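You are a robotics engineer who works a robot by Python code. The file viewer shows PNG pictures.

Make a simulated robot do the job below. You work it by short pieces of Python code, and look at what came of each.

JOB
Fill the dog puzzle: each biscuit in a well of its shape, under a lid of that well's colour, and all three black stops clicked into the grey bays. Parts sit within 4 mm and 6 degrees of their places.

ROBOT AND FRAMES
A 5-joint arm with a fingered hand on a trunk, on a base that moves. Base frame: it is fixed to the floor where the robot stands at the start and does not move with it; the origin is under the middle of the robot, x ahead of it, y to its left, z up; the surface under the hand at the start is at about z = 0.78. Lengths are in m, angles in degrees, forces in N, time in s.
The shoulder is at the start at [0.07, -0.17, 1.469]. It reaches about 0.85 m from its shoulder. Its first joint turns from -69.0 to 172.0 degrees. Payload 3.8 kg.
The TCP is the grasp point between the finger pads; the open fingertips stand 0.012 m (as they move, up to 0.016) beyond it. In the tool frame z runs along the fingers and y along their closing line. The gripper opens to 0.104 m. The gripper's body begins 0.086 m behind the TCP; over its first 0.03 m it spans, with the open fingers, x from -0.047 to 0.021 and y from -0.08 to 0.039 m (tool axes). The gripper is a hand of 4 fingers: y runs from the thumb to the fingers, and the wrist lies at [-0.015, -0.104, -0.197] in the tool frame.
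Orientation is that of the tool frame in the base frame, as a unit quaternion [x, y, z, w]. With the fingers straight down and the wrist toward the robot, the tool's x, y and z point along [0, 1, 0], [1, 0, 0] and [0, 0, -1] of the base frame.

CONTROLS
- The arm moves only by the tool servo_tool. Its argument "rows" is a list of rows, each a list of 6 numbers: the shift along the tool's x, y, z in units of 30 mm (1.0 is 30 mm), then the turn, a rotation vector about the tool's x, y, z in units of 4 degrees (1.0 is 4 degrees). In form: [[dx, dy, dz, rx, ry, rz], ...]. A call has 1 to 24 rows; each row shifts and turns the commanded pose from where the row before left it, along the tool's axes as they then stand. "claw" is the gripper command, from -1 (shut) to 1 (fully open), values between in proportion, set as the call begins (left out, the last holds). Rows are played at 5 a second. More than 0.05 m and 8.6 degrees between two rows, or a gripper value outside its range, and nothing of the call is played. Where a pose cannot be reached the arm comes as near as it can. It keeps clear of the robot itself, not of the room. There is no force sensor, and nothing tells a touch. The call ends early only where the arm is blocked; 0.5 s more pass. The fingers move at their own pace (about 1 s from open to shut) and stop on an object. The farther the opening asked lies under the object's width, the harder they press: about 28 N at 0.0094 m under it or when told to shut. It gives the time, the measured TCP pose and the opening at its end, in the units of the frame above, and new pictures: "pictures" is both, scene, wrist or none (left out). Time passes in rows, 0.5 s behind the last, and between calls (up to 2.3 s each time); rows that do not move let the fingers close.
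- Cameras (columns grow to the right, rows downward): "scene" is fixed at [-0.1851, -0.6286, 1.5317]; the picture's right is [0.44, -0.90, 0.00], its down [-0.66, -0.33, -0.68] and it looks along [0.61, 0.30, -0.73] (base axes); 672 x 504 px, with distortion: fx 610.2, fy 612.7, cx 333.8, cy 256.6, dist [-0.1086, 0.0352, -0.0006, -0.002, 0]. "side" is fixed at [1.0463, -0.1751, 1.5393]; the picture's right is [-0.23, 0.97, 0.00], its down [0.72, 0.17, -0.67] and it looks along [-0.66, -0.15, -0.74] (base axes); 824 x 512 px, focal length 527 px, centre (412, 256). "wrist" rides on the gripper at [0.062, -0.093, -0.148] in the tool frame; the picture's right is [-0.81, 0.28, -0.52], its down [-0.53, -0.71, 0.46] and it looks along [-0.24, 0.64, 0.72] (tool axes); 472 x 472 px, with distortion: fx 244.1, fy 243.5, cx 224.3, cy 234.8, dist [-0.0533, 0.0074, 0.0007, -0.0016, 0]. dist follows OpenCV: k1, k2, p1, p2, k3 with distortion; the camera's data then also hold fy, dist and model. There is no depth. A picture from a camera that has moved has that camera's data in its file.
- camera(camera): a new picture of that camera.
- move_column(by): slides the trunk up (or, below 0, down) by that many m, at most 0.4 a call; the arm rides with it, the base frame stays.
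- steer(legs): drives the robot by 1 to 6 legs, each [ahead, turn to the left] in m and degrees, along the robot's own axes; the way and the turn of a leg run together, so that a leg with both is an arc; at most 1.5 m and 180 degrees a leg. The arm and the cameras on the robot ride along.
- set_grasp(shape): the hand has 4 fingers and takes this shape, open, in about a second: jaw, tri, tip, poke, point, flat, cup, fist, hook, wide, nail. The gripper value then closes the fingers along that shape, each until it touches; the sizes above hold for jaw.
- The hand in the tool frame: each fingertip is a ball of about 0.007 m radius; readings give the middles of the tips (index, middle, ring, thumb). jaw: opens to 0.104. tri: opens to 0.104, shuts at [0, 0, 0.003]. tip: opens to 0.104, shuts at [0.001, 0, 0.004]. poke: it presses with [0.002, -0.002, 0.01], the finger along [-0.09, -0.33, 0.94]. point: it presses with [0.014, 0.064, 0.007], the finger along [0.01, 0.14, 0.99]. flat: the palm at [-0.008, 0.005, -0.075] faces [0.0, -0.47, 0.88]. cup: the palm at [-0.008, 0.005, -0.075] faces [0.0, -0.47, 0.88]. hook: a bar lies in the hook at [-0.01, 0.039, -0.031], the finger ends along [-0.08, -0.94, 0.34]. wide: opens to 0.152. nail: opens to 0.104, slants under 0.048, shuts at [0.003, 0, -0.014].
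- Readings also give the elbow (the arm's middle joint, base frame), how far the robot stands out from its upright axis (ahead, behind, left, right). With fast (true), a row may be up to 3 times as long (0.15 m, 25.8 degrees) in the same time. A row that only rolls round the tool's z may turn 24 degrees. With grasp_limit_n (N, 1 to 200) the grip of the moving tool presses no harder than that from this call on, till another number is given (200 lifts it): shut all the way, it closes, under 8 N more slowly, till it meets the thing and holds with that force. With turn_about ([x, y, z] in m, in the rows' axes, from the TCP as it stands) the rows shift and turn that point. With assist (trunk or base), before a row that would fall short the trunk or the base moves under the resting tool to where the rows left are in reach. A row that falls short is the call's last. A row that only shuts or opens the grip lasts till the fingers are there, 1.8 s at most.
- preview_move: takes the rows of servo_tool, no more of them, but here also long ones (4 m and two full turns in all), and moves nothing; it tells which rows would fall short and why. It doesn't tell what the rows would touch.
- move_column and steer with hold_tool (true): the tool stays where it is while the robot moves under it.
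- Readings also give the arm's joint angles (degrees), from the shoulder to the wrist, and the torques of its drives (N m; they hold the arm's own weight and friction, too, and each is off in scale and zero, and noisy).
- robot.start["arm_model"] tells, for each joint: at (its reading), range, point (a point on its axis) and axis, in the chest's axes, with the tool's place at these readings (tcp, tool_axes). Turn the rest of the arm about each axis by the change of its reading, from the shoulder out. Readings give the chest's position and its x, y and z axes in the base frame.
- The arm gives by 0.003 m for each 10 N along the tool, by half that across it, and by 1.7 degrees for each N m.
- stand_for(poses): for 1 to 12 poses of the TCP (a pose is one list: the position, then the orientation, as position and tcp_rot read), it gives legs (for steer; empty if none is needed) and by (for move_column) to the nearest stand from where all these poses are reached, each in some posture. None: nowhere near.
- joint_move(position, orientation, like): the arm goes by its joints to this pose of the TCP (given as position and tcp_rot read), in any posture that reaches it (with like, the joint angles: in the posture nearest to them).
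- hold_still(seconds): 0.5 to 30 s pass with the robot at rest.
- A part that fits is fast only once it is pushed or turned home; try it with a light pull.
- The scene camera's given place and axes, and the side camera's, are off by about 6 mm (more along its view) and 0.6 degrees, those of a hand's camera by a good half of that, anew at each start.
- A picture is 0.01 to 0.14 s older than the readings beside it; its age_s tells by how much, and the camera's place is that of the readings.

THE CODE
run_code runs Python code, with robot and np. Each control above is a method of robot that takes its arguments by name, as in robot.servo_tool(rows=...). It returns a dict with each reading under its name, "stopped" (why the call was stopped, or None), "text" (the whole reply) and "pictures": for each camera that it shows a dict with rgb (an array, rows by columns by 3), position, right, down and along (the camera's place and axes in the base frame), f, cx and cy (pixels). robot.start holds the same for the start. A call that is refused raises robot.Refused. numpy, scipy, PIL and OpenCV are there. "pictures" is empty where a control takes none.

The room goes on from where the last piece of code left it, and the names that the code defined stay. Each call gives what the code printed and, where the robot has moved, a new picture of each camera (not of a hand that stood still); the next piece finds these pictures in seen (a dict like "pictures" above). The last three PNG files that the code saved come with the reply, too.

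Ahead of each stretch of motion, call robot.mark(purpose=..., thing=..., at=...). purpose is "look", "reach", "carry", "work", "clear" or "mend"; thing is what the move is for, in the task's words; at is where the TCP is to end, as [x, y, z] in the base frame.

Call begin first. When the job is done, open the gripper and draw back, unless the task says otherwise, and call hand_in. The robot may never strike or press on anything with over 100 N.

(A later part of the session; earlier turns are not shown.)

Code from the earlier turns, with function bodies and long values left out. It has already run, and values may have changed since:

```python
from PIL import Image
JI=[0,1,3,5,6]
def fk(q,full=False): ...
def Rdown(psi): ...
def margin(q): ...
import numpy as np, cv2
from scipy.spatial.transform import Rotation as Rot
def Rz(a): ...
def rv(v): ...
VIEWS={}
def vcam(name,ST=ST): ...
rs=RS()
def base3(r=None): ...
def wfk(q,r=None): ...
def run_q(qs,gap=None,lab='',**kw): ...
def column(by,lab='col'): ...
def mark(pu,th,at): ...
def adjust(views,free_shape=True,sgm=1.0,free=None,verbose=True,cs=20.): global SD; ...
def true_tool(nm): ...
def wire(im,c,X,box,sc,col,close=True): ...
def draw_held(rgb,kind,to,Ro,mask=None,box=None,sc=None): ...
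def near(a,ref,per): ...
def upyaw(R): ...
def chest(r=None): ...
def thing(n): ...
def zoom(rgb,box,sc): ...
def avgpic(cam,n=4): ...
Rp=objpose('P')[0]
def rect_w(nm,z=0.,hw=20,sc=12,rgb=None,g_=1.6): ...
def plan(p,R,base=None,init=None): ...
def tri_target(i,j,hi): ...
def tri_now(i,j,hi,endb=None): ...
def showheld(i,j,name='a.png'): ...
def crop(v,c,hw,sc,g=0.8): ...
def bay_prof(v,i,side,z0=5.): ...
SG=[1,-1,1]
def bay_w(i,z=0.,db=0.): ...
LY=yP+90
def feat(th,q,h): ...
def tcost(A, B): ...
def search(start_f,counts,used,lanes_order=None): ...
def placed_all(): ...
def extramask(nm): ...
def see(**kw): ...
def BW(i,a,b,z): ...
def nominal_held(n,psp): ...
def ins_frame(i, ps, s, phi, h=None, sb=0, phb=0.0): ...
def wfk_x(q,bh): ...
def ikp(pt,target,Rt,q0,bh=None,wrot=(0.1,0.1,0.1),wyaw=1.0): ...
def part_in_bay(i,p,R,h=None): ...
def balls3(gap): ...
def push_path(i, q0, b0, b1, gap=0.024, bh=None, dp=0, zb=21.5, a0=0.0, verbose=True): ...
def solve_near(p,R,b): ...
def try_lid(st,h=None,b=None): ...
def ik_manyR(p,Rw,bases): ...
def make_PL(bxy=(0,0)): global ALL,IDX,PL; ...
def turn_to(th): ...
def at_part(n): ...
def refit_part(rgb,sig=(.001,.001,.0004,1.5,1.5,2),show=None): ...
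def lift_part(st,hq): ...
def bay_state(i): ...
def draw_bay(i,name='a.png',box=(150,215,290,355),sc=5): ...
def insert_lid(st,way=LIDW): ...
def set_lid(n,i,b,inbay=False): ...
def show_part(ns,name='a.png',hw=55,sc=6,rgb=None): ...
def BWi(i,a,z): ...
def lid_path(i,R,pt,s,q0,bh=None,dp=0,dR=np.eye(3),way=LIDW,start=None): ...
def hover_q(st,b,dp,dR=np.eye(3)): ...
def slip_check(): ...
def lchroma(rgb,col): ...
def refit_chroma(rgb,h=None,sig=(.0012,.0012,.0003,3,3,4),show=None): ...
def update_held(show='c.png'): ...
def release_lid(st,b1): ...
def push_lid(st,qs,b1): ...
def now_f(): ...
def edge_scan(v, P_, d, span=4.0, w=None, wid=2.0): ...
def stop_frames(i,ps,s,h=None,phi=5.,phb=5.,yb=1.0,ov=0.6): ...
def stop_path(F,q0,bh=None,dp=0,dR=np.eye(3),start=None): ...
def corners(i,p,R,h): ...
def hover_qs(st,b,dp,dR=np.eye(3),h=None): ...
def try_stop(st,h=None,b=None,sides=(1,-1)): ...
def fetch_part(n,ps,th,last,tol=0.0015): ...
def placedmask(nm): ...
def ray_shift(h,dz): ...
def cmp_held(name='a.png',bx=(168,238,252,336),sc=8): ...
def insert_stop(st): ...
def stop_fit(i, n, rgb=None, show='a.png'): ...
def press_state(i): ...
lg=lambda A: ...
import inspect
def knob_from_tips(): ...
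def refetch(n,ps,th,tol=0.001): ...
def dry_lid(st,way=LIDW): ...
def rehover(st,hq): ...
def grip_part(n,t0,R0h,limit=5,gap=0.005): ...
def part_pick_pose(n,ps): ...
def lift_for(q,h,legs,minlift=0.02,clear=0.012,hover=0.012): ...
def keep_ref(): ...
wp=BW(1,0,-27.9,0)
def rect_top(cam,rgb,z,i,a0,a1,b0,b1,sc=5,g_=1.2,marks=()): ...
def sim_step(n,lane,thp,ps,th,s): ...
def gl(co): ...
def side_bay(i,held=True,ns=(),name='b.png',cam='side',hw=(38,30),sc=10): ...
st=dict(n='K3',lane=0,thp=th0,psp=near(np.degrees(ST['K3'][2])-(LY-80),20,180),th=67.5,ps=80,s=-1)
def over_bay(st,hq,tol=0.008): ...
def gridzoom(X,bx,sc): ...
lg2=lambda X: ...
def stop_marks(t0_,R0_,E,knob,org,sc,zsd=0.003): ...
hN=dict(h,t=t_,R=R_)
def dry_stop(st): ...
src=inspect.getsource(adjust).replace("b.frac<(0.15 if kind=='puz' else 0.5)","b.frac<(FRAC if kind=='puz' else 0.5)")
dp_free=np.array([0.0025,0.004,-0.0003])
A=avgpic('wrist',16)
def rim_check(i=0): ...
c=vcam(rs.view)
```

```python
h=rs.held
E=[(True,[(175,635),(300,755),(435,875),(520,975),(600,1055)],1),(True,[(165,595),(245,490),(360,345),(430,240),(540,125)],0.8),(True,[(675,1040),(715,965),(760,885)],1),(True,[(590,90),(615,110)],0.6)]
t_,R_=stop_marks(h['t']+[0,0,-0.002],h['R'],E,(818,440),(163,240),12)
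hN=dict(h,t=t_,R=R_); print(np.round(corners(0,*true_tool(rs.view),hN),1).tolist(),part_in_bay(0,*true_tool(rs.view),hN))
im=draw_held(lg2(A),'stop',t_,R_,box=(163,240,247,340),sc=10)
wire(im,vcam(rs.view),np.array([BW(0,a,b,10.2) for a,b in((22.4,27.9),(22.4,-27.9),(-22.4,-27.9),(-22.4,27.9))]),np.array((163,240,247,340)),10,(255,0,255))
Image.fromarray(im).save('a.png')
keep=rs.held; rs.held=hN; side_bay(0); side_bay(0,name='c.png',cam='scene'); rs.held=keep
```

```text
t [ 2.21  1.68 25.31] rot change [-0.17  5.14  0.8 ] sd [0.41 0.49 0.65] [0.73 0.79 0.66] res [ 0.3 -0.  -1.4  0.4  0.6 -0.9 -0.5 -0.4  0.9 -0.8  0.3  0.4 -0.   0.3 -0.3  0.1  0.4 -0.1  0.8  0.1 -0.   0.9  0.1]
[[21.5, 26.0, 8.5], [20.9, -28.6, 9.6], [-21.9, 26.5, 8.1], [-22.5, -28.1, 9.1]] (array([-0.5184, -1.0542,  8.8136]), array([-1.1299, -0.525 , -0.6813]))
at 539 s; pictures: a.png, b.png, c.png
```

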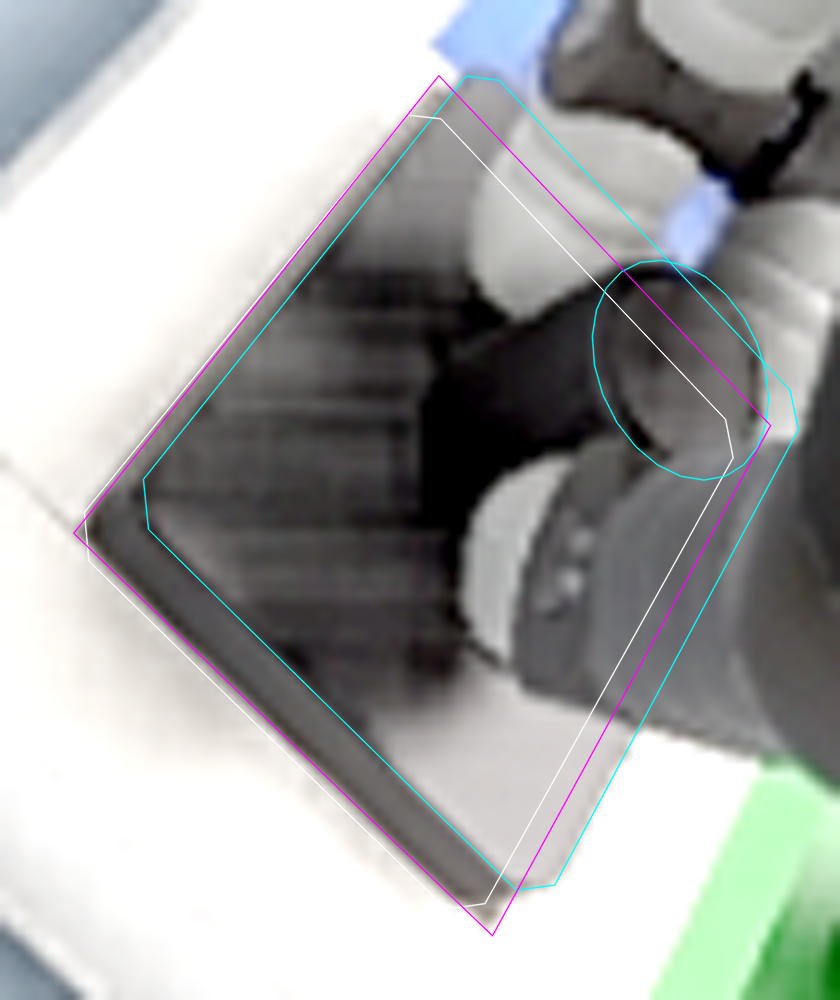

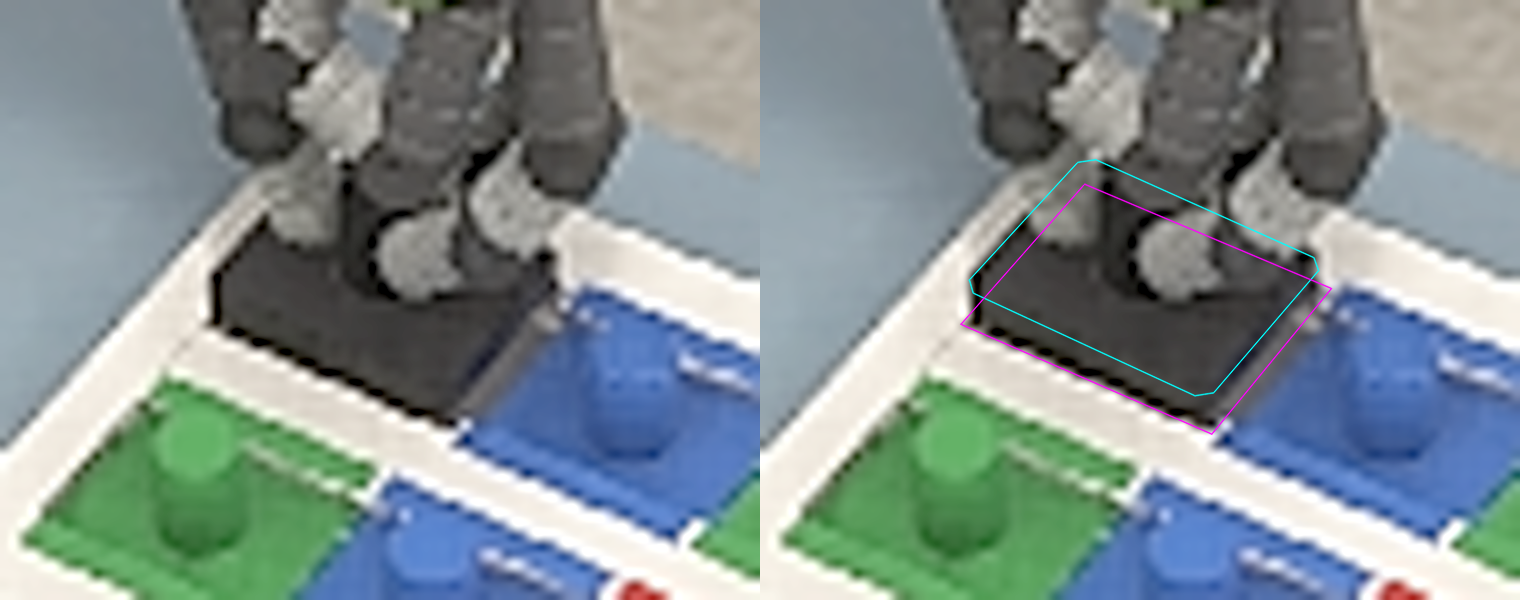

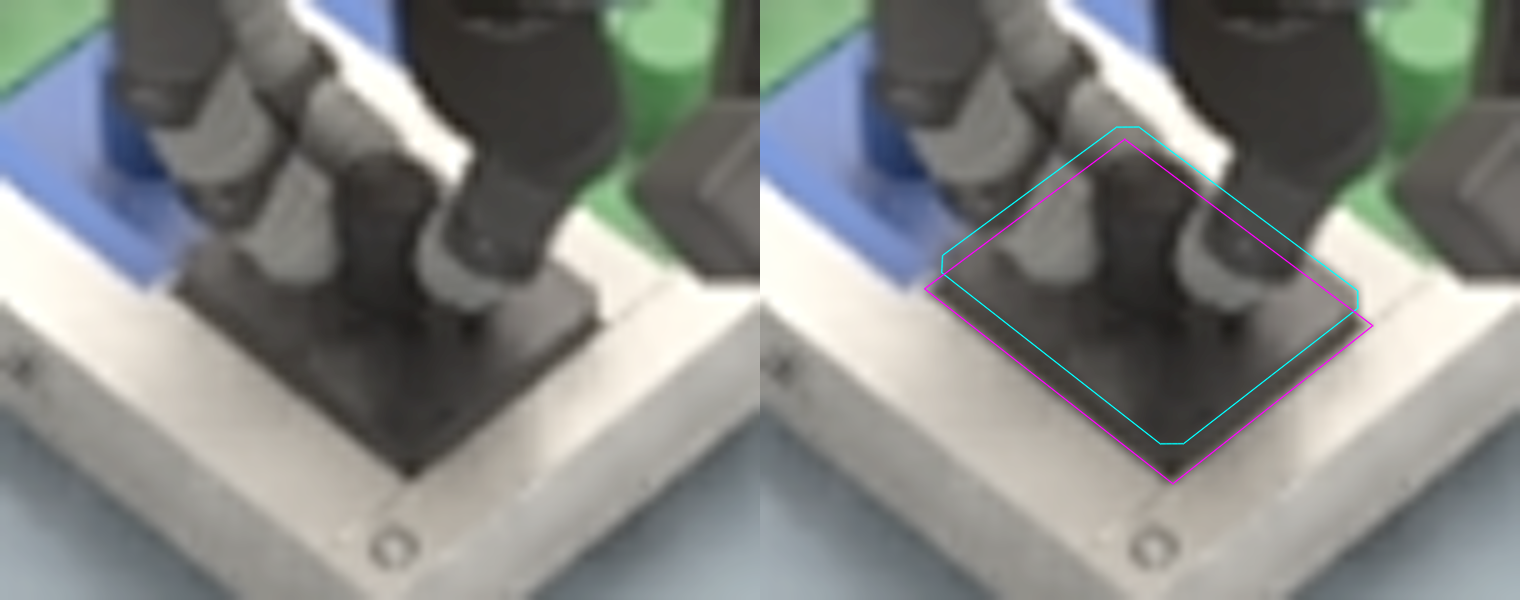

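```python
for e in rs.log[-4:]: print(e[0],np.round(e[1],1),e[2]['joint angles'],e[2]['joint torques'])
print(VIEWS['w169'].keys())
k0=[k for k,e in enumerate(rs.log) if e[0]=='insert' and 360<e[2]['t']<373]; 
for e in rs.log[k0[0]-1:k0[0]+10]:
    r_=e[2]; Rc=np.array(r_['chest axes']).T; pc=np.array(r_['chest position']); pm=pc+Rc@fk(e[1])[0]
    print(e[0],r_['t'],np.round(Rp.T@(np.array(r_['position'])-pm)*1000,1),np.round(np.array(r_['joint angles'])[JI]-e[1],1),r_['joint torques'])
for e in rs.log[-4:]:
    r_=e[2]; Rc=np.array(r_['chest axes']).T; pc=np.array(r_['chest position']); pm=pc+Rc@fk(e[1])[0]
    print(e[0],r_['t'],np.round(Rp.T@(np.array(r_['position'])-pm)*1000,1),np.round(np.array(r_['joint angles'])[JI]-e[1],1),r_['joint torques'])
t5,R5,pts,axs=fk(rs.q,True); Rc=chest()[1]; Jv=np.array([Rp.T@Rc@np.cross(axs[k],t5+R5[:,2]*0.02-pts[k]) for k in range(5)]); print(np.round(Jv,3))
for n_ in range(163,171): print(n_,np.round(Rp.T@(true_tool('w%d'%n_)[0]-bay_w(2))*1000,1))
```

```text
tilt [-56.7  30.8  23.2  77.1  16.2] [-56.4, 30.8, 0.0, 22.5, 0.0, 77.6, 16.2] [-15.81, 3.86, 0.73, -1.66, 0.07, 0.56, 0.04]
col [-56.7  30.8  23.2  77.1  16.2] [-56.3, 30.9, 0.0, 22.3, 0.0, 77.7, 16.2] [-15.31, 3.89, 0.66, -2.0, 0.12, 0.59, 0.0]
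settle [-56.7  30.8  23.2  77.1  16.2] [-56.3, 30.9, 0.0, 22.4, 0.0, 77.7, 16.2] [-14.92, 3.85, 0.57, -1.98, 0.09, 0.64, 0.03]
insert [-61.2  31.6  34.3  66.2  13.3] [-61.1, 31.9, 0.0, 33.5, 0.0, 67.0, 13.4] [-13.9, 0.72, 0.55, -1.25, 0.05, -0.53, -0.03]
dict_keys(['cam', 'typ', 'mask', 'objs', 'rd'])
settle 363.6 [ 1.4  1.  -1.1] [ 0.2 -0.1  0.  -0.2 -0. ] [-4.67, 6.35, 0.73, -1.41, 0.08, 0.57, 0.07]
insert 366.9 [0.9 1.  0.6] [ 0.   0.1  0.1 -0.3  0. ] [-5.98, 5.02, 0.81, -0.97, 0.06, 0.64, 0.06]
col 367.7 [ 3.1 -1.3  2.1] [ 0.   0.3 -0.3  0.1  0.1] [-7.31, 2.59, 0.82, -0.74, 0.07, 0.22, 0.11]
settle 368.2 [ 3.  -1.2  2.3] [ 0.   0.3 -0.3  0.1  0.2] [-6.92, 2.47, 0.4, -1.03, 0.08, 0.13, 0.12]
col 368.8 [ 4.  -0.3  5.5] [ 0.   0.7 -0.8  0.8  0.6] [-7.06, 0.69, 0.58, 0.07, 0.09, -1.02, -0.12]
settle 369.3 [4.  0.1 4.4] [ 0.   0.7 -0.9  1.2  0.7] [-6.41, -0.13, 0.42, -0.06, 0.06, -1.19, -0.21]
col 370.0 [6.3 0.1 7.2] [ 0.   0.9 -1.3  1.7  1.1] [-6.65, -1.43, 0.62, 1.39, 0.05, -2.42, -0.45]
settle 370.5 [6.3 0.2 7.5] [-0.1  1.  -1.3  1.8  1.2] [-6.66, -1.5, 0.69, 0.81, 0.08, -2.51, -0.5]
col 371.2 [2.  1.2 0.4] [-0.1  0.3 -0.1  0.1  0.2] [-6.71, 4.47, 0.58, -1.62, 0.07, 1.17, 0.19]
settle 371.7 [2.1 1.  0.2] [ 0.   0.2 -0.1  0.   0.1] [-6.36, 4.31, 0.57, -1.35, 0.1, 1.12, 0.18]
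release 373.2 [ 2.7 -0.8  0.1] [-0.1  0.2  0.   0.   0. ] [-4.66, 4.91, 0.53, -1.23, 0.06, 0.43, -0.02]
tilt 534.0 [1.7 0.6 0.4] [ 0.3 -0.  -0.7  0.5 -0. ] [-15.81, 3.86, 0.73, -1.66, 0.07, 0.56, 0.04]
col 535.2 [ 2.1 -0.3  0.3] [ 0.4  0.1 -0.9  0.6 -0. ] [-15.31, 3.89, 0.66, -2.0, 0.12, 0.59, 0.0]
settle 535.7 [ 1.9 -0.3  0.2] [ 0.4  0.1 -0.8  0.6 -0. ] [-14.92, 3.85, 0.57, -1.98, 0.09, 0.64, 0.03]
insert 539.0 [ 3.7 -1.5  2.7] [ 0.1  0.3 -0.8  0.8  0.1] [-13.9, 0.72, 0.55, -1.25, 0.05, -0.53, -0.03]
[[ 0.047  0.601 -0.256]
 [ 0.533  0.21   0.138]
 [-0.165  0.415 -0.065]
 [-0.112  0.188  0.1  ]
 [-0.049  0.001  0.004]]
163 [-0.5 -2.8 99.7]
164 [ 0.  -2.2 42.3]
165 [-2.  -3.7 27. ]
166 [-0.6 -3.  21.8]
167 [-0.5 -2.8 21.4]
168 [-0.6 -2.5 21.3]
169 [-0.5 -3.2 23.5]
170 [-2.  -3.1 24. ]
at 539 s; pictures: none, as the robot has not moved
```

```python
pT,RT=true_tool(rs.view); h=dict(hN); 
ray_shift(h,-0.0009); print(part_in_bay(0,pT,RT,h),h['t'])
hS=dict(h,t=h['t']+[0,0,0.0003])
def slide_path(i,ps,way,h,dp,dR,q0=None):
    # way: (a,b,z of the bottom's middle, tilt about a, tilt about b, rows)
    yw=near(LY,upyaw(Rdown(ps)@h['R']),180); qs=[rs.q.copy() if q0 is None else q0]; p_,R_=wfk(qs[0]); P0=p_+dp+dR@R_@h['t']; R0_=dR@R_
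    for a,b,z,ra,rb,n in way:
        R=Rp@rv(np.radians([ra,rb,0]))@Rp.T@Rz(np.radians(yw))@h['R'].T; P_=BW(i,a,b,z); w=Rot.from_matrix(R@R0_.T).as_rotvec()
        for k in range(1,n+1): qs.append(ikp(h['t'],P0+(P_-P0)*k/n-dp,dR.T@rv(w*k/n)@R0_,qs[-1],None))
        P0,R0_=P_,R
    for k,q in enumerate(qs): p_,R_=wfk(q); c_,w_=part_in_bay(i,p_+dp,dR@R_,h); print(k,np.round(c_,1),np.round(w_,1),np.round(corners(i,p_+dp,dR@R_,h),1).tolist(),round(margin(q),1))
    return qs
dpF=dp_free-Rp@[0.00025,0.0001,0]; dRF=rv(np.radians([0.09,-0.38,-0.04]))
qs=slide_path(0,st['ps'],[(-0.4,-1.2,10.3,-3,2.2,4),(1.0,1.0,9.7,-3,2.2,3),(1.0,1.2,8.0,-3,2.2,2)],hS,dpF,dRF)
```

```text
(array([-0.8191, -1.6474,  9.6619]), array([-1.1299, -0.525 , -0.6813])) [0.0025 0.0012 0.0244]
0 [-2.1 -1.   6. ] [-1.2 -0.9 -0.6] [[19.9, 26.0, 5.8], [19.3, -28.5, 6.9], [-23.5, 26.5, 5.1], [-24.1, -28.0, 6.2]] 4.8
1 [-1.5 -0.9  7.1] [-1.8 -0.6 -0.5] [[20.4, 26.1, 6.4], [19.9, -28.4, 8.2], [-23.0, 26.5, 6.0], [-23.5, -28.0, 7.7]] 3.9
2 [-1.1 -1.   8.2] [-2.4 -0.4 -0.4] [[20.8, 26.1, 7.1], [20.4, -28.4, 9.4], [-22.6, 26.4, 6.9], [-23.0, -28.1, 9.2]] 3.0
3 [-0.7 -1.1  9.2] [-3.  -0.1 -0.2] [[21.1, 26.1, 7.9], [20.9, -28.4, 10.7], [-22.3, 26.3, 7.8], [-22.5, -28.2, 10.6]] 2.2
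4 [-0.3 -1.1 10.3] [-3.5  0.1 -0.1] [[21.5, 26.1, 8.6], [21.4, -28.4, 12.0], [-21.9, 26.1, 8.7], [-22.0, -28.3, 12.0]] 1.4
5 [ 0.2 -0.4 10.1] [-3.5  0.1 -0.1] [[22.0, 26.8, 8.4], [21.9, -27.6, 11.8], [-21.5, 26.9, 8.5], [-21.5, -27.6, 11.8]] 1.5
6 [0.7 0.4 9.9] [-3.5  0.1 -0.1] [[22.4, 27.5, 8.2], [22.3, -26.9, 11.6], [-21.0, 27.6, 8.3], [-21.1, -26.8, 11.6]] 1.5
7 [1.1 1.1 9.7] [-3.5  0.1 -0.1] [[22.9, 28.3, 8.0], [22.8, -26.2, 11.3], [-20.5, 28.3, 8.1], [-20.6, -26.1, 11.4]] 1.5
8 [1.1 1.2 8.9] [-3.6 -0.  -0.1] [[22.9, 28.4, 7.2], [22.8, -26.1, 10.6], [-20.5, 28.4, 7.1], [-20.6, -26.0, 10.5]] 1.6
9 [1.1 1.3 8. ] [-3.6 -0.2 -0.1] [[22.9, 28.5, 6.4], [22.8, -26.0, 9.8], [-20.5, 28.5, 6.2], [-20.6, -25.9, 9.6]] 1.8
at 539 s; pictures: none, as the robot has not moved
```

```python
qs=slide_path(0,st['ps'],[(-0.6,-1.2,10.3,-2.8,2.2,4),(0.9,-1.0,9.7,-2.8,2.2,3),(0.7,1.0,9.2,-2.8,2.2,3),(0.5,0.9,7.6,-2.5,2.2,2)],hS,dpF,dRF)
mark('mend',thing('K3'),wfk(qs[-1])[0]+dpF); rs.held=hS
run_q(qs,lab='slide'); see(); rim_check(); print('arm gave',np.round(Rp.T@(rs.dp-dp_free)*1000,1),rs.r['joint torques']); bay_state(0)
A=avgpic('wrist',16); im=draw_held(lg2(A),'stop',hS['t'],hS['R'],box=(163,240,247,340),sc=8)
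wire(im,vcam(rs.view),np.array([BW(0,a,b,10.2) for a,b in((22.4,27.9),(22.4,-27.9),(-22.4,-27.9),(-22.4,27.9))]),np.array((163,240,247,340)),8,(255,0,255))
Image.fromarray(np.hstack([zoom(lg2(A),(163,240,247,340),8),im])).save('a.png'); side_bay(0)
```

```text
0 [-2.1 -1.   6. ] [-1.2 -0.9 -0.6] [[19.9, 26.0, 5.8], [19.3, -28.5, 6.9], [-23.5, 26.5, 5.1], [-24.1, -28.0, 6.2]] 4.8
1 [-1.6 -0.9  7.1] [-1.8 -0.6 -0.5] [[20.4, 26.1, 6.5], [19.9, -28.4, 8.2], [-23.0, 26.5, 6.0], [-23.5, -28.0, 7.7]] 3.9
2 [-1.2 -1.   8.2] [-2.3 -0.4 -0.4] [[20.7, 26.1, 7.2], [20.3, -28.4, 9.4], [-22.7, 26.4, 6.9], [-23.1, -28.1, 9.1]] 3.1
3 [-0.8 -1.1  9.2] [-2.9 -0.2 -0.2] [[21.0, 26.1, 7.9], [20.8, -28.4, 10.6], [-22.4, 26.3, 7.8], [-22.6, -28.2, 10.5]] 2.3
4 [-0.5 -1.1 10.3] [-3.4  0.1 -0.1] [[21.3, 26.1, 8.7], [21.2, -28.4, 11.9], [-22.1, 26.1, 8.7], [-22.2, -28.3, 11.9]] 1.6
5 [ 0.  -1.  10.1] [-3.4 -0.  -0.1] [[21.8, 26.1, 8.5], [21.7, -28.3, 11.7], [-21.6, 26.2, 8.5], [-21.7, -28.2, 11.7]] 1.7
6 [ 0.5 -1.   9.9] [-3.4 -0.1 -0.1] [[22.3, 26.2, 8.3], [22.2, -28.2, 11.5], [-21.1, 26.3, 8.3], [-21.2, -28.2, 11.5]] 1.7
7 [ 1.  -0.9  9.7] [-3.4 -0.1 -0.1] [[22.8, 26.3, 8.1], [22.7, -28.2, 11.4], [-20.6, 26.3, 8.0], [-20.7, -28.1, 11.3]] 1.8
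8 [ 1.  -0.2  9.5] [-3.4 -0.1 -0.1] [[22.7, 26.9, 8.0], [22.6, -27.5, 11.2], [-20.7, 27.0, 7.9], [-20.8, -27.4, 11.1]] 1.8
9 [0.9 0.4 9.4] [-3.4 -0.1 -0.1] [[22.7, 27.6, 7.8], [22.6, -26.8, 11.0], [-20.8, 27.7, 7.7], [-20.8, -26.8, 11.0]] 1.8
10 [0.8 1.1 9.2] [-3.4 -0.  -0.1] [[22.6, 28.3, 7.6], [22.5, -26.2, 10.8], [-20.8, 28.3, 7.6], [-20.9, -26.1, 10.8]] 1.7
11 [0.7 1.  8.4] [-3.3 -0.2 -0.1] [[22.5, 28.2, 6.9], [22.4, -26.2, 10.0], [-20.9, 28.3, 6.8], [-21.0, -26.2, 9.9]] 2.0
12 [0.6 1.  7.6] [-3.2 -0.3 -0.1] [[22.4, 28.2, 6.2], [22.3, -26.3, 9.3], [-21.0, 28.3, 6.0], [-21.1, -26.2, 9.0]] 2.2
[slide] t 542 [ 0.3539 -0.3438  0.8337] psi 85.8 err [1.8 4.3 1.6] h 1.414 gap 0.0115
  w226 P0:8 P1:6 P2:4 | true [ 0.3545 -0.3444  0.832 ] psi 85.68 -cmd [ 2.3  3.7 -0.1] [ 0.16 -0.1  -0.06]
near -0.1, near -0.2, end 0.0, end 0.0, 2end 0.0, 2end -0.1, 2near -0.9, 2far -1.0
arm gave [-0.1 -0.4  0.2] [-14.44, 2.9, 0.75, -1.75, 0.04, 0.55, 0.01]
part in bay (across, along, up) [0.7  0.67 7.78] rot [-3.21 -0.06 -0.11]
at 542 s; pictures: scene, wrist, side, a.png, b.png
```

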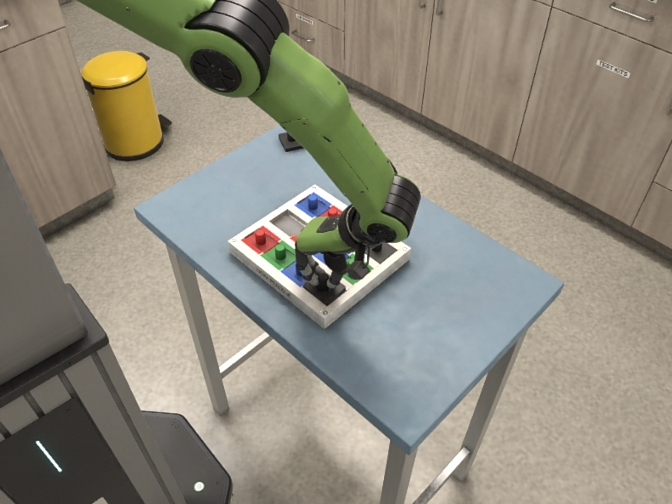

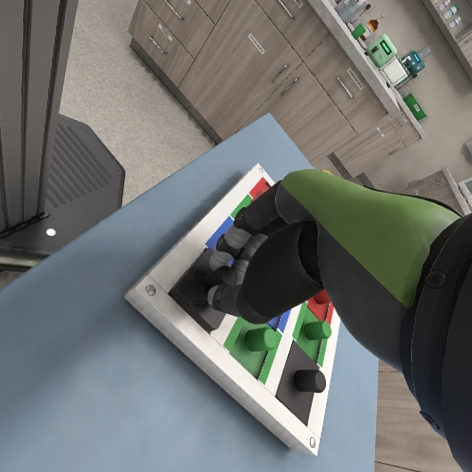

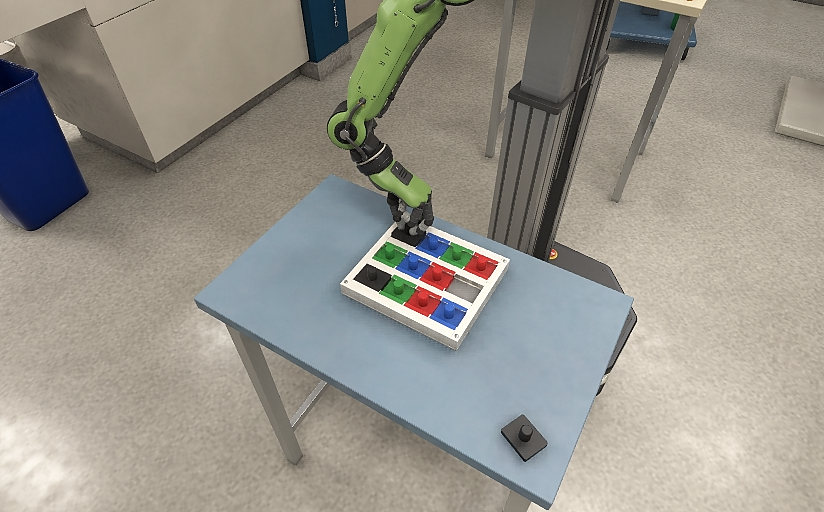

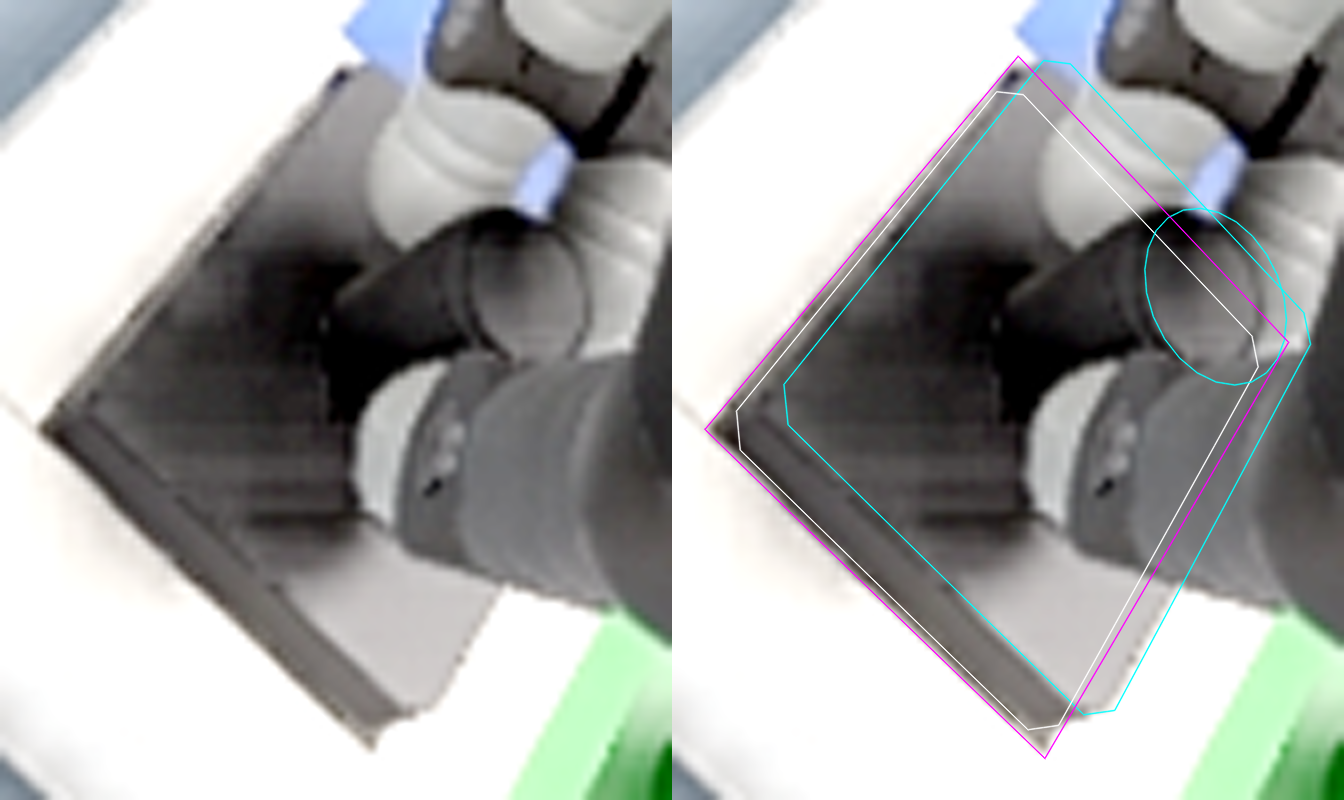

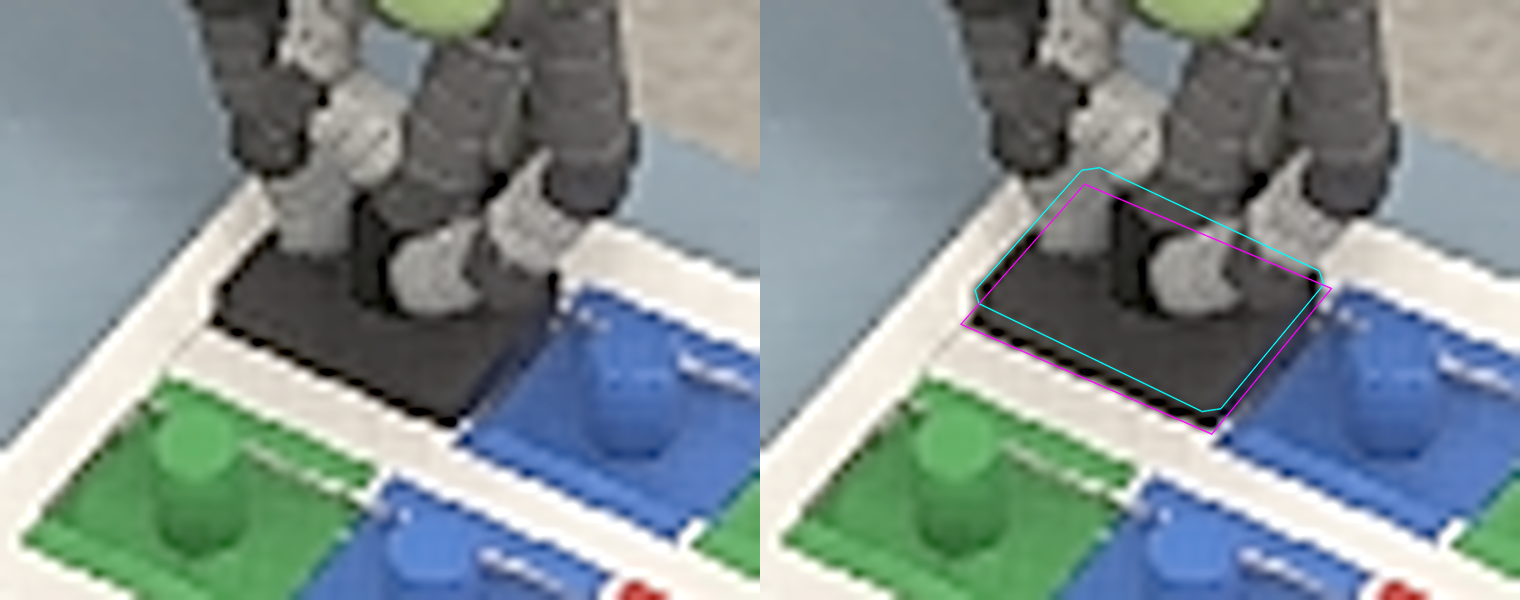

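```python
qs=slide_path(0,st['ps'],[(0.4,0.5,6.3,-0.8,1,3),(0.2,0.2,4.0,0,0,2)],hS,rs.dp,rs.dR)
mark('carry',thing('K3'),wfk(qs[-1])[0]+rs.dp); rs.dpf=(rs.dp+dp_free)/2
run_q(qs,lab='lower'); press_state(0); rim_check(); stop_fit(0,'K3'); side_bay(0,held=False,ns=['K3'])
```

```text
0 [0.7 0.7 7.8] [-3.2 -0.1 -0.1] [[22.5, 27.9, 6.3], [22.4, -26.6, 9.3], [-21.0, 27.9, 6.2], [-21.1, -26.5, 9.3]] 2.2
1 [0.6 0.7 7.3] [-2.6 -0.3 -0.1] [[22.4, 27.9, 6.2], [22.3, -26.6, 8.6], [-21.0, 28.0, 5.9], [-21.1, -26.5, 8.4]] 3.0
2 [0.5 0.6 6.8] [-2.  -0.6 -0.1] [[22.3, 27.9, 6.1], [22.2, -26.6, 8.0], [-21.1, 27.9, 5.6], [-21.2, -26.6, 7.5]] 3.7
3 [0.4 0.6 6.3] [-1.5 -0.9 -0. ] [[22.1, 27.8, 5.9], [22.1, -26.7, 7.4], [-21.3, 27.8, 5.2], [-21.3, -26.7, 6.7]] 4.4
4 [0.3 0.4 5.2] [-1.1 -1.3 -0. ] [[22.0, 27.7, 5.1], [22.0, -26.8, 6.2], [-21.4, 27.7, 4.1], [-21.4, -26.8, 5.2]] 5.1
5 [0.2 0.3 4. ] [-0.8 -1.7 -0. ] [[21.9, 27.5, 4.3], [21.9, -27.0, 5.0], [-21.5, 27.5, 3.0], [-21.5, -27.0, 3.7]] 5.8
[lower] t 543 [ 0.3526 -0.3469  0.8275] psi 85.7 err [ 2.   2.2 -0.8] h 1.414 gap 0.0095
  w227 P0:7 P1:6 P2:5 | true [ 0.353 -0.346  0.828] psi 85.64 -cmd [ 2.4  3.1 -0.2] [ 0.22 -0.23 -0.23]
tcp over floor 28.69 arm gave (a,b,z) [ 0.2 -0.7 -0. ] -> about -0 N [-14.55, 3.11, 0.51, -1.98, 0.09, 0.61, 0.11] [[8.8, 13.1, 4.2], [-9.0, 12.0, 3.6], [0.1, -12.1, 2.1]]
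part in bay (across, along, up) [ 0.53 -0.17  3.9 ] rot [-0.66 -1.79 -0.2 ]
near 0.0, near -0.1, end -0.1, end -0.2, 2end -0.2, 2end -0.3, 2near -0.8, 2far -0.9
at 543 s; pictures: scene, wrist, side, a.png, b.png
```

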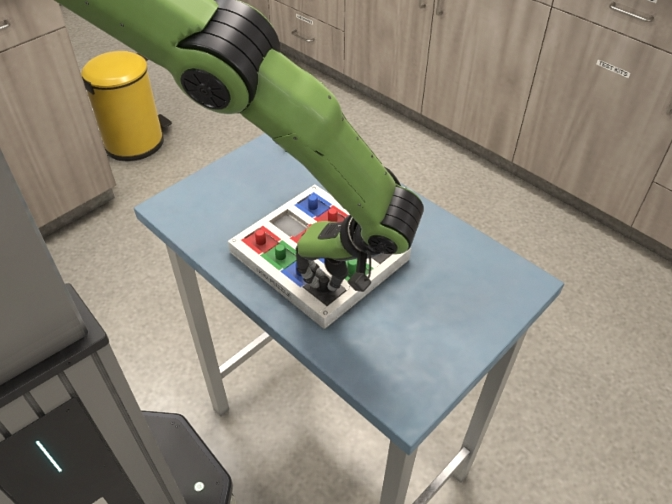

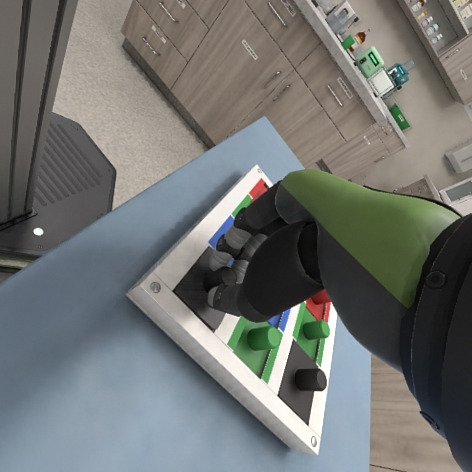

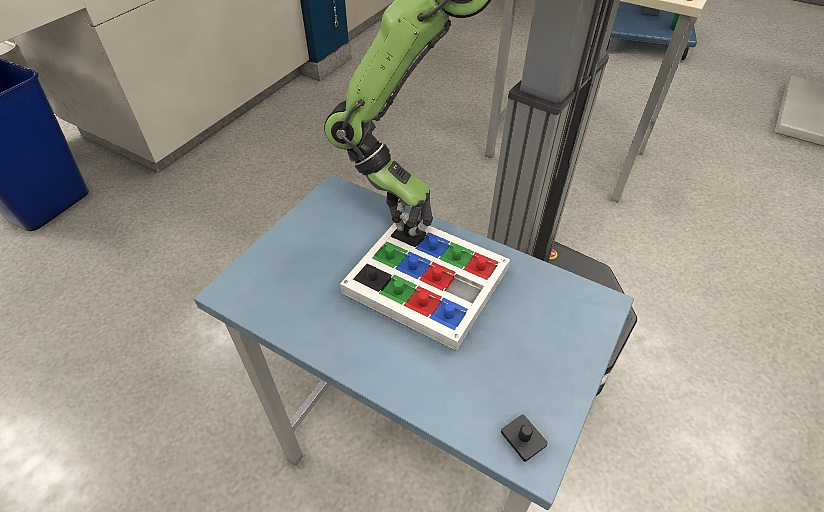

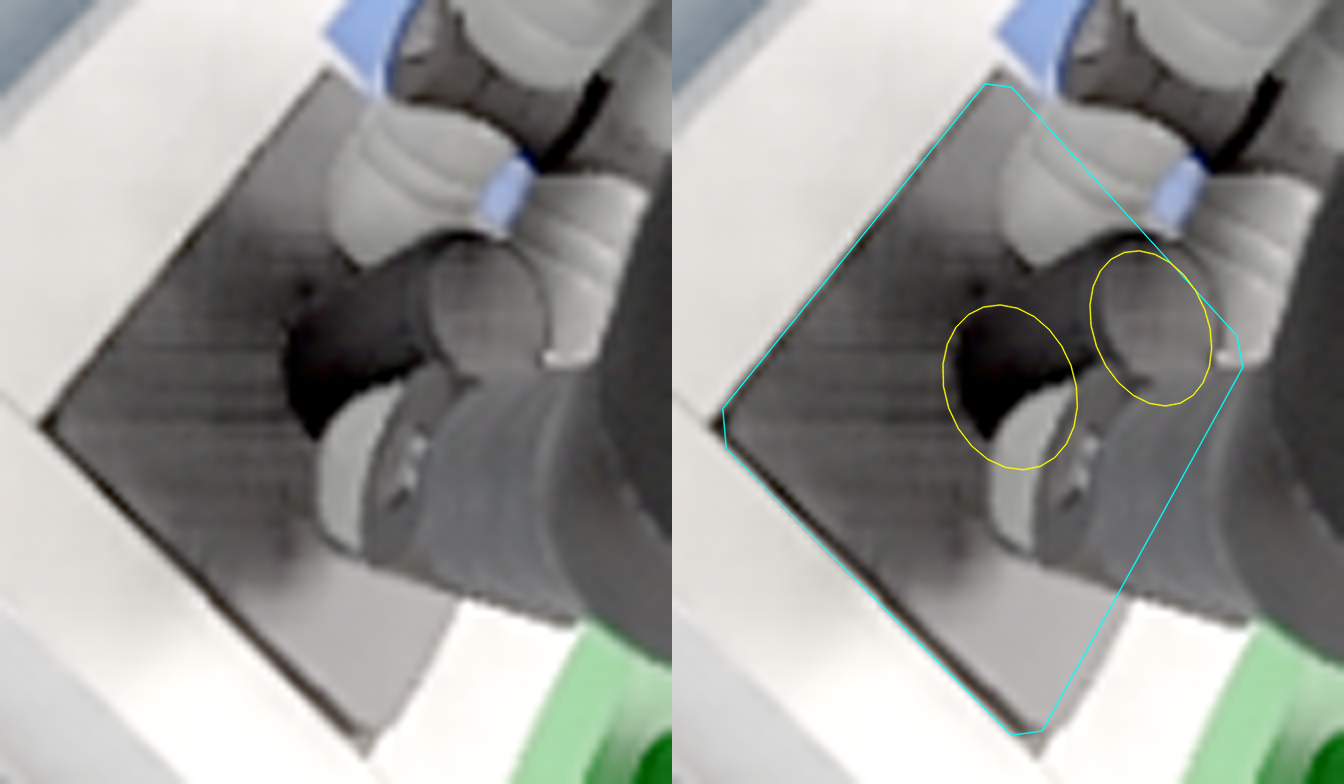

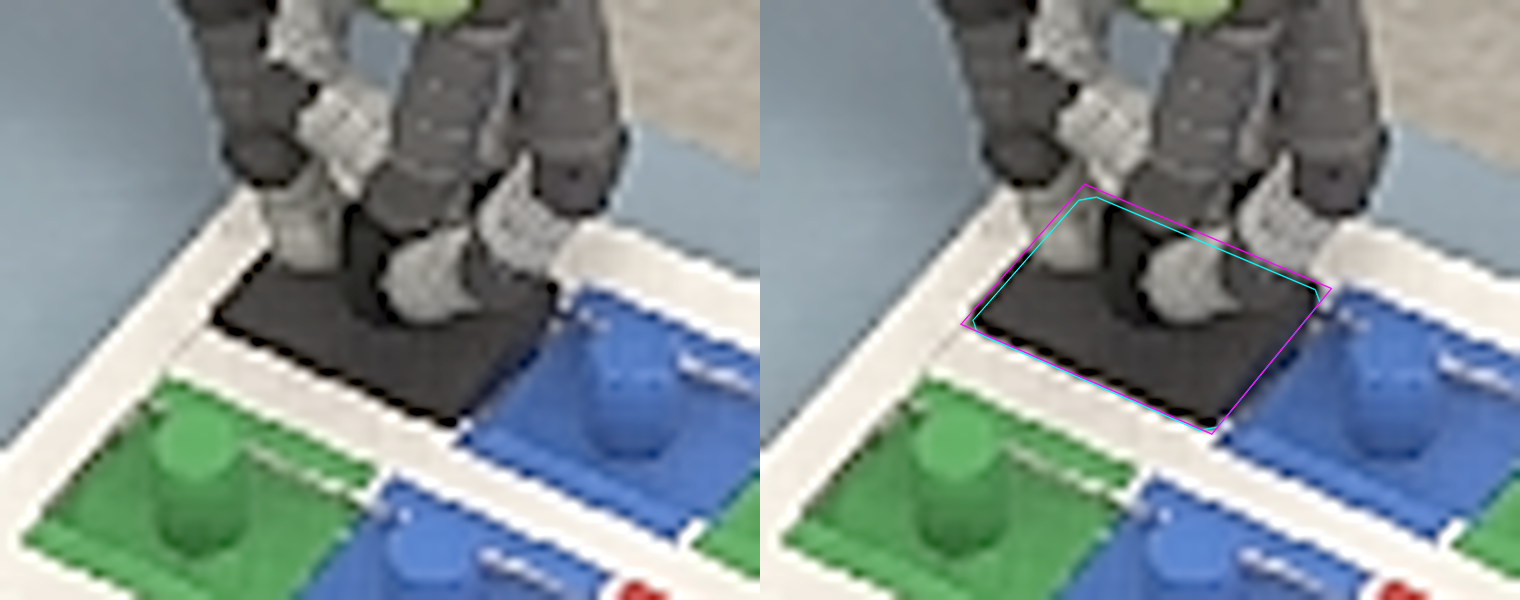

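```python
def knob_views(i,name='c.png'):
    A=avgpic('wrist',10); out=[]
    global wp
    for j in (i,2):
        wp=bay_w(j); out.append(rect_w(rs.view,z=30.66,hw=15,sc=16,rgb=lg2(A),g_=1.1)); cv2.circle(out[-1],(240,240),int(7.2*16),(255,255,0),1,cv2.LINE_AA)
    im=np.hstack(out); rs.kv=getattr(rs,'kv',[])+[im]; Image.fromarray(np.vstack(rs.kv[-2:])).save(name)
rs.kv=[]; knob_views(0)
mark('work',thing('K3'),bay_w(0)+[0,0,0.023]); rs.dpf=rs.dp.copy()
column(-0.011); press_state(0); rim_check(); stop_fit(0,'K3'); knob_views(0)
```

```text
[col] t 544 [ 0.3542 -0.3463  0.8209] psi 86.1 err [3.5 2.6 3.6] h 1.403 gap 0.0101
  w228 P0:8 P1:6 P2:4 | true [ 0.3539 -0.3459  0.8211] psi 85.82 -cmd [3.4 3.3 3.8] [ 0.34 -0.11 -0.06]
tcp over floor 21.74 arm gave (a,b,z) [0.9 0.4 4. ] -> about 13 N [-12.86, 1.05, 0.47, -1.61, 0.09, -1.13, -0.08] [[8.8, 13.1, 4.2], [-8.9, 11.9, 2.6], [-0.9, -12.1, 2.6]]
part in bay (across, along, up) [ 1.31  0.29 -3.05] rot [-0.58 -1.64 -0.02]
near 0.0, near 0.0, end 0.0, end 0.1, 2end 0.0, 2end 0.0, 2near -0.6, 2far -0.7
at 544 s; pictures: scene, wrist, side, a.png, c.png
```

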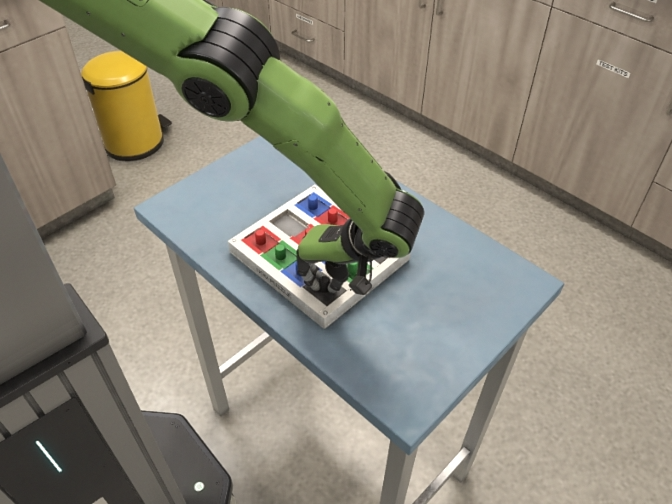

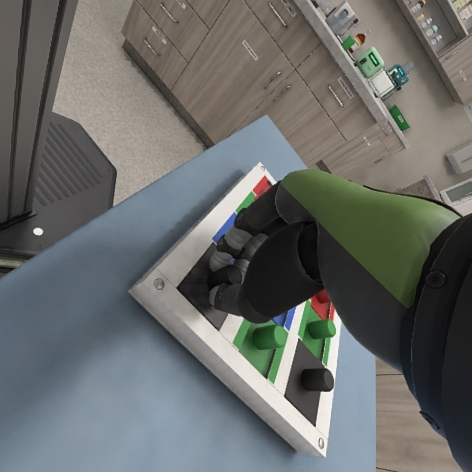

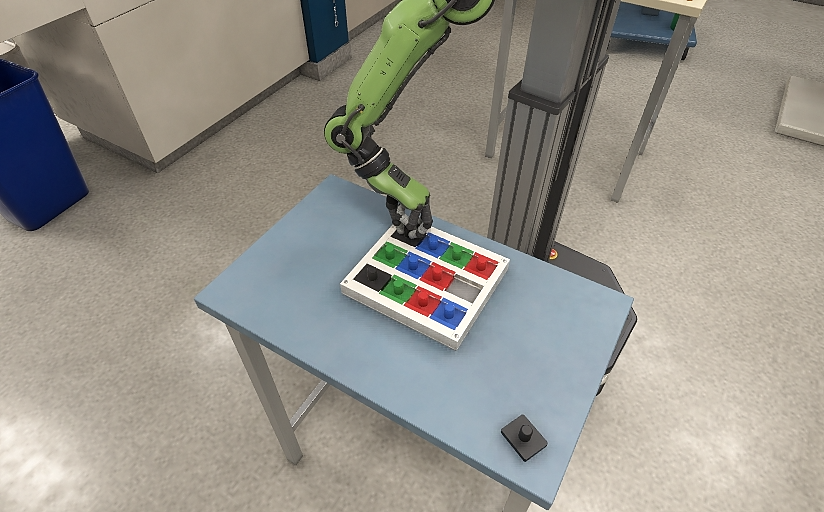

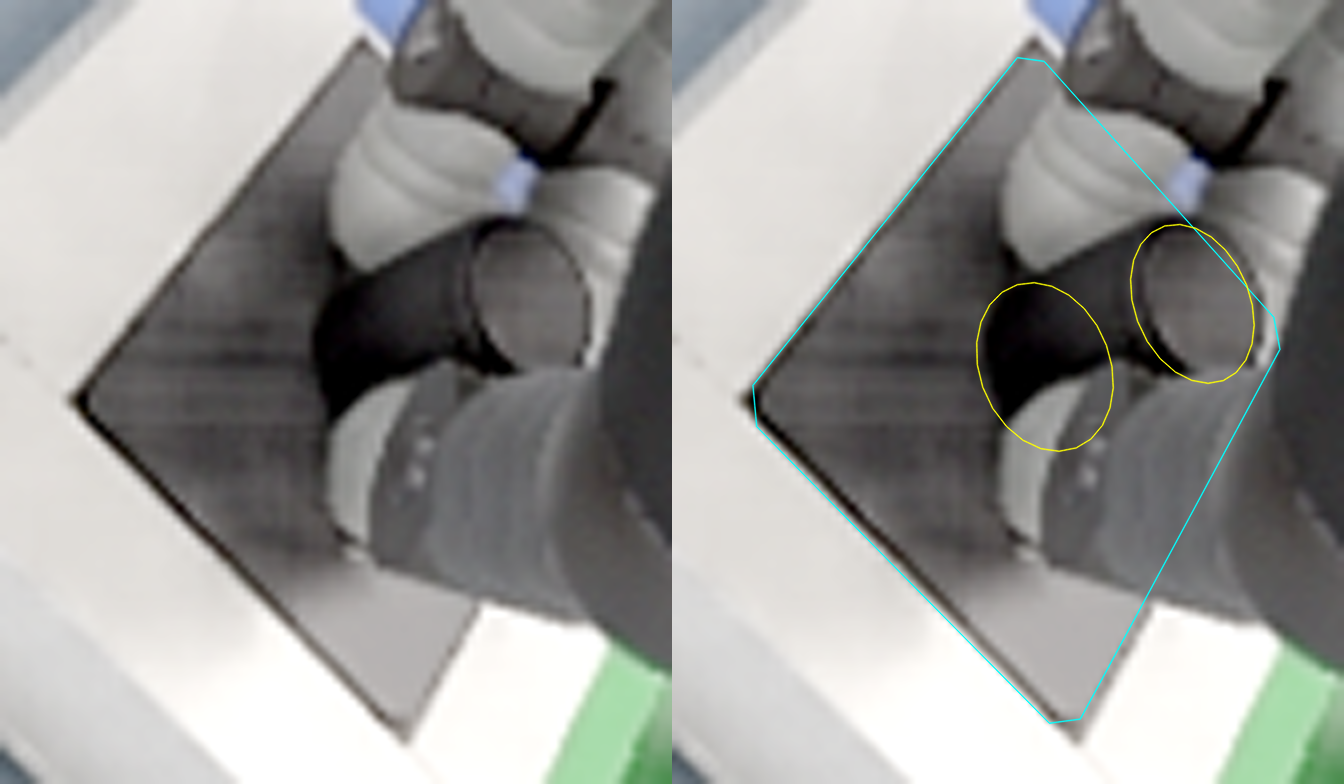

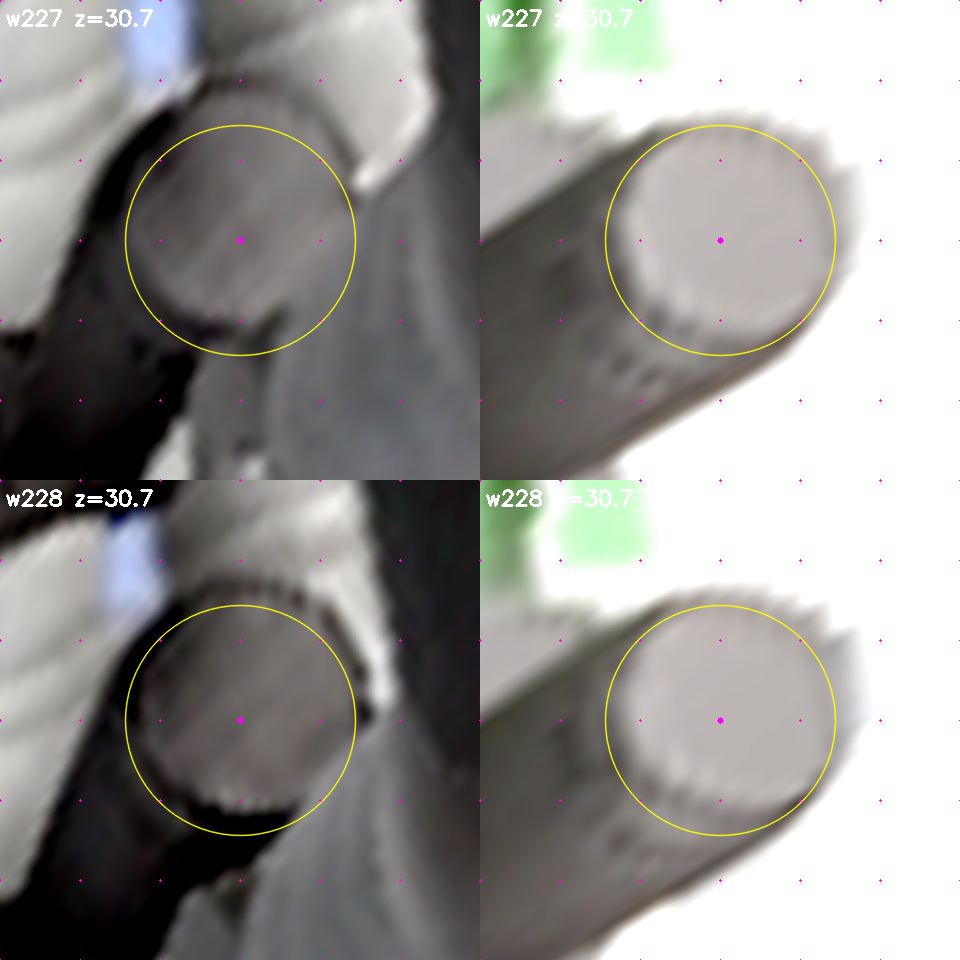

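```python
column(-0.0055); press_state(0); rim_check(); stop_fit(0,'K3'); knob_views(0)
```

```text
[col] t 545 [ 0.3524 -0.3464  0.8208] psi 86.0 err [1.8 2.6 9.5] h 1.397 gap 0.0122
  w229 P0:8 P1:6 P2:4 | true [ 0.3537 -0.346   0.8204] psi 85.80 -cmd [3.1 3.  9.1] [ 0.58 -0.16 -0.08]
tcp over floor 21.08 arm gave (a,b,z) [0.7 0.1 9.4] -> about 31 N [-9.45, -1.0, 0.69, -1.65, 0.03, -2.82, -0.25] [[8.9, 12.1, 3.5], [-8.9, 11.9, 2.6], [-0.9, -12.1, 2.6]]
part in bay (across, along, up) [ 1.12  0.22 -3.71] rot [-0.34 -1.61 -0.04]
near 0.0, near 0.0, end -0.1, end 0.0, 2end 0.0, 2end 0.0, 2near -0.8, 2far -0.7
at 546 s; pictures: scene, wrist, side, a.png, c.png
```

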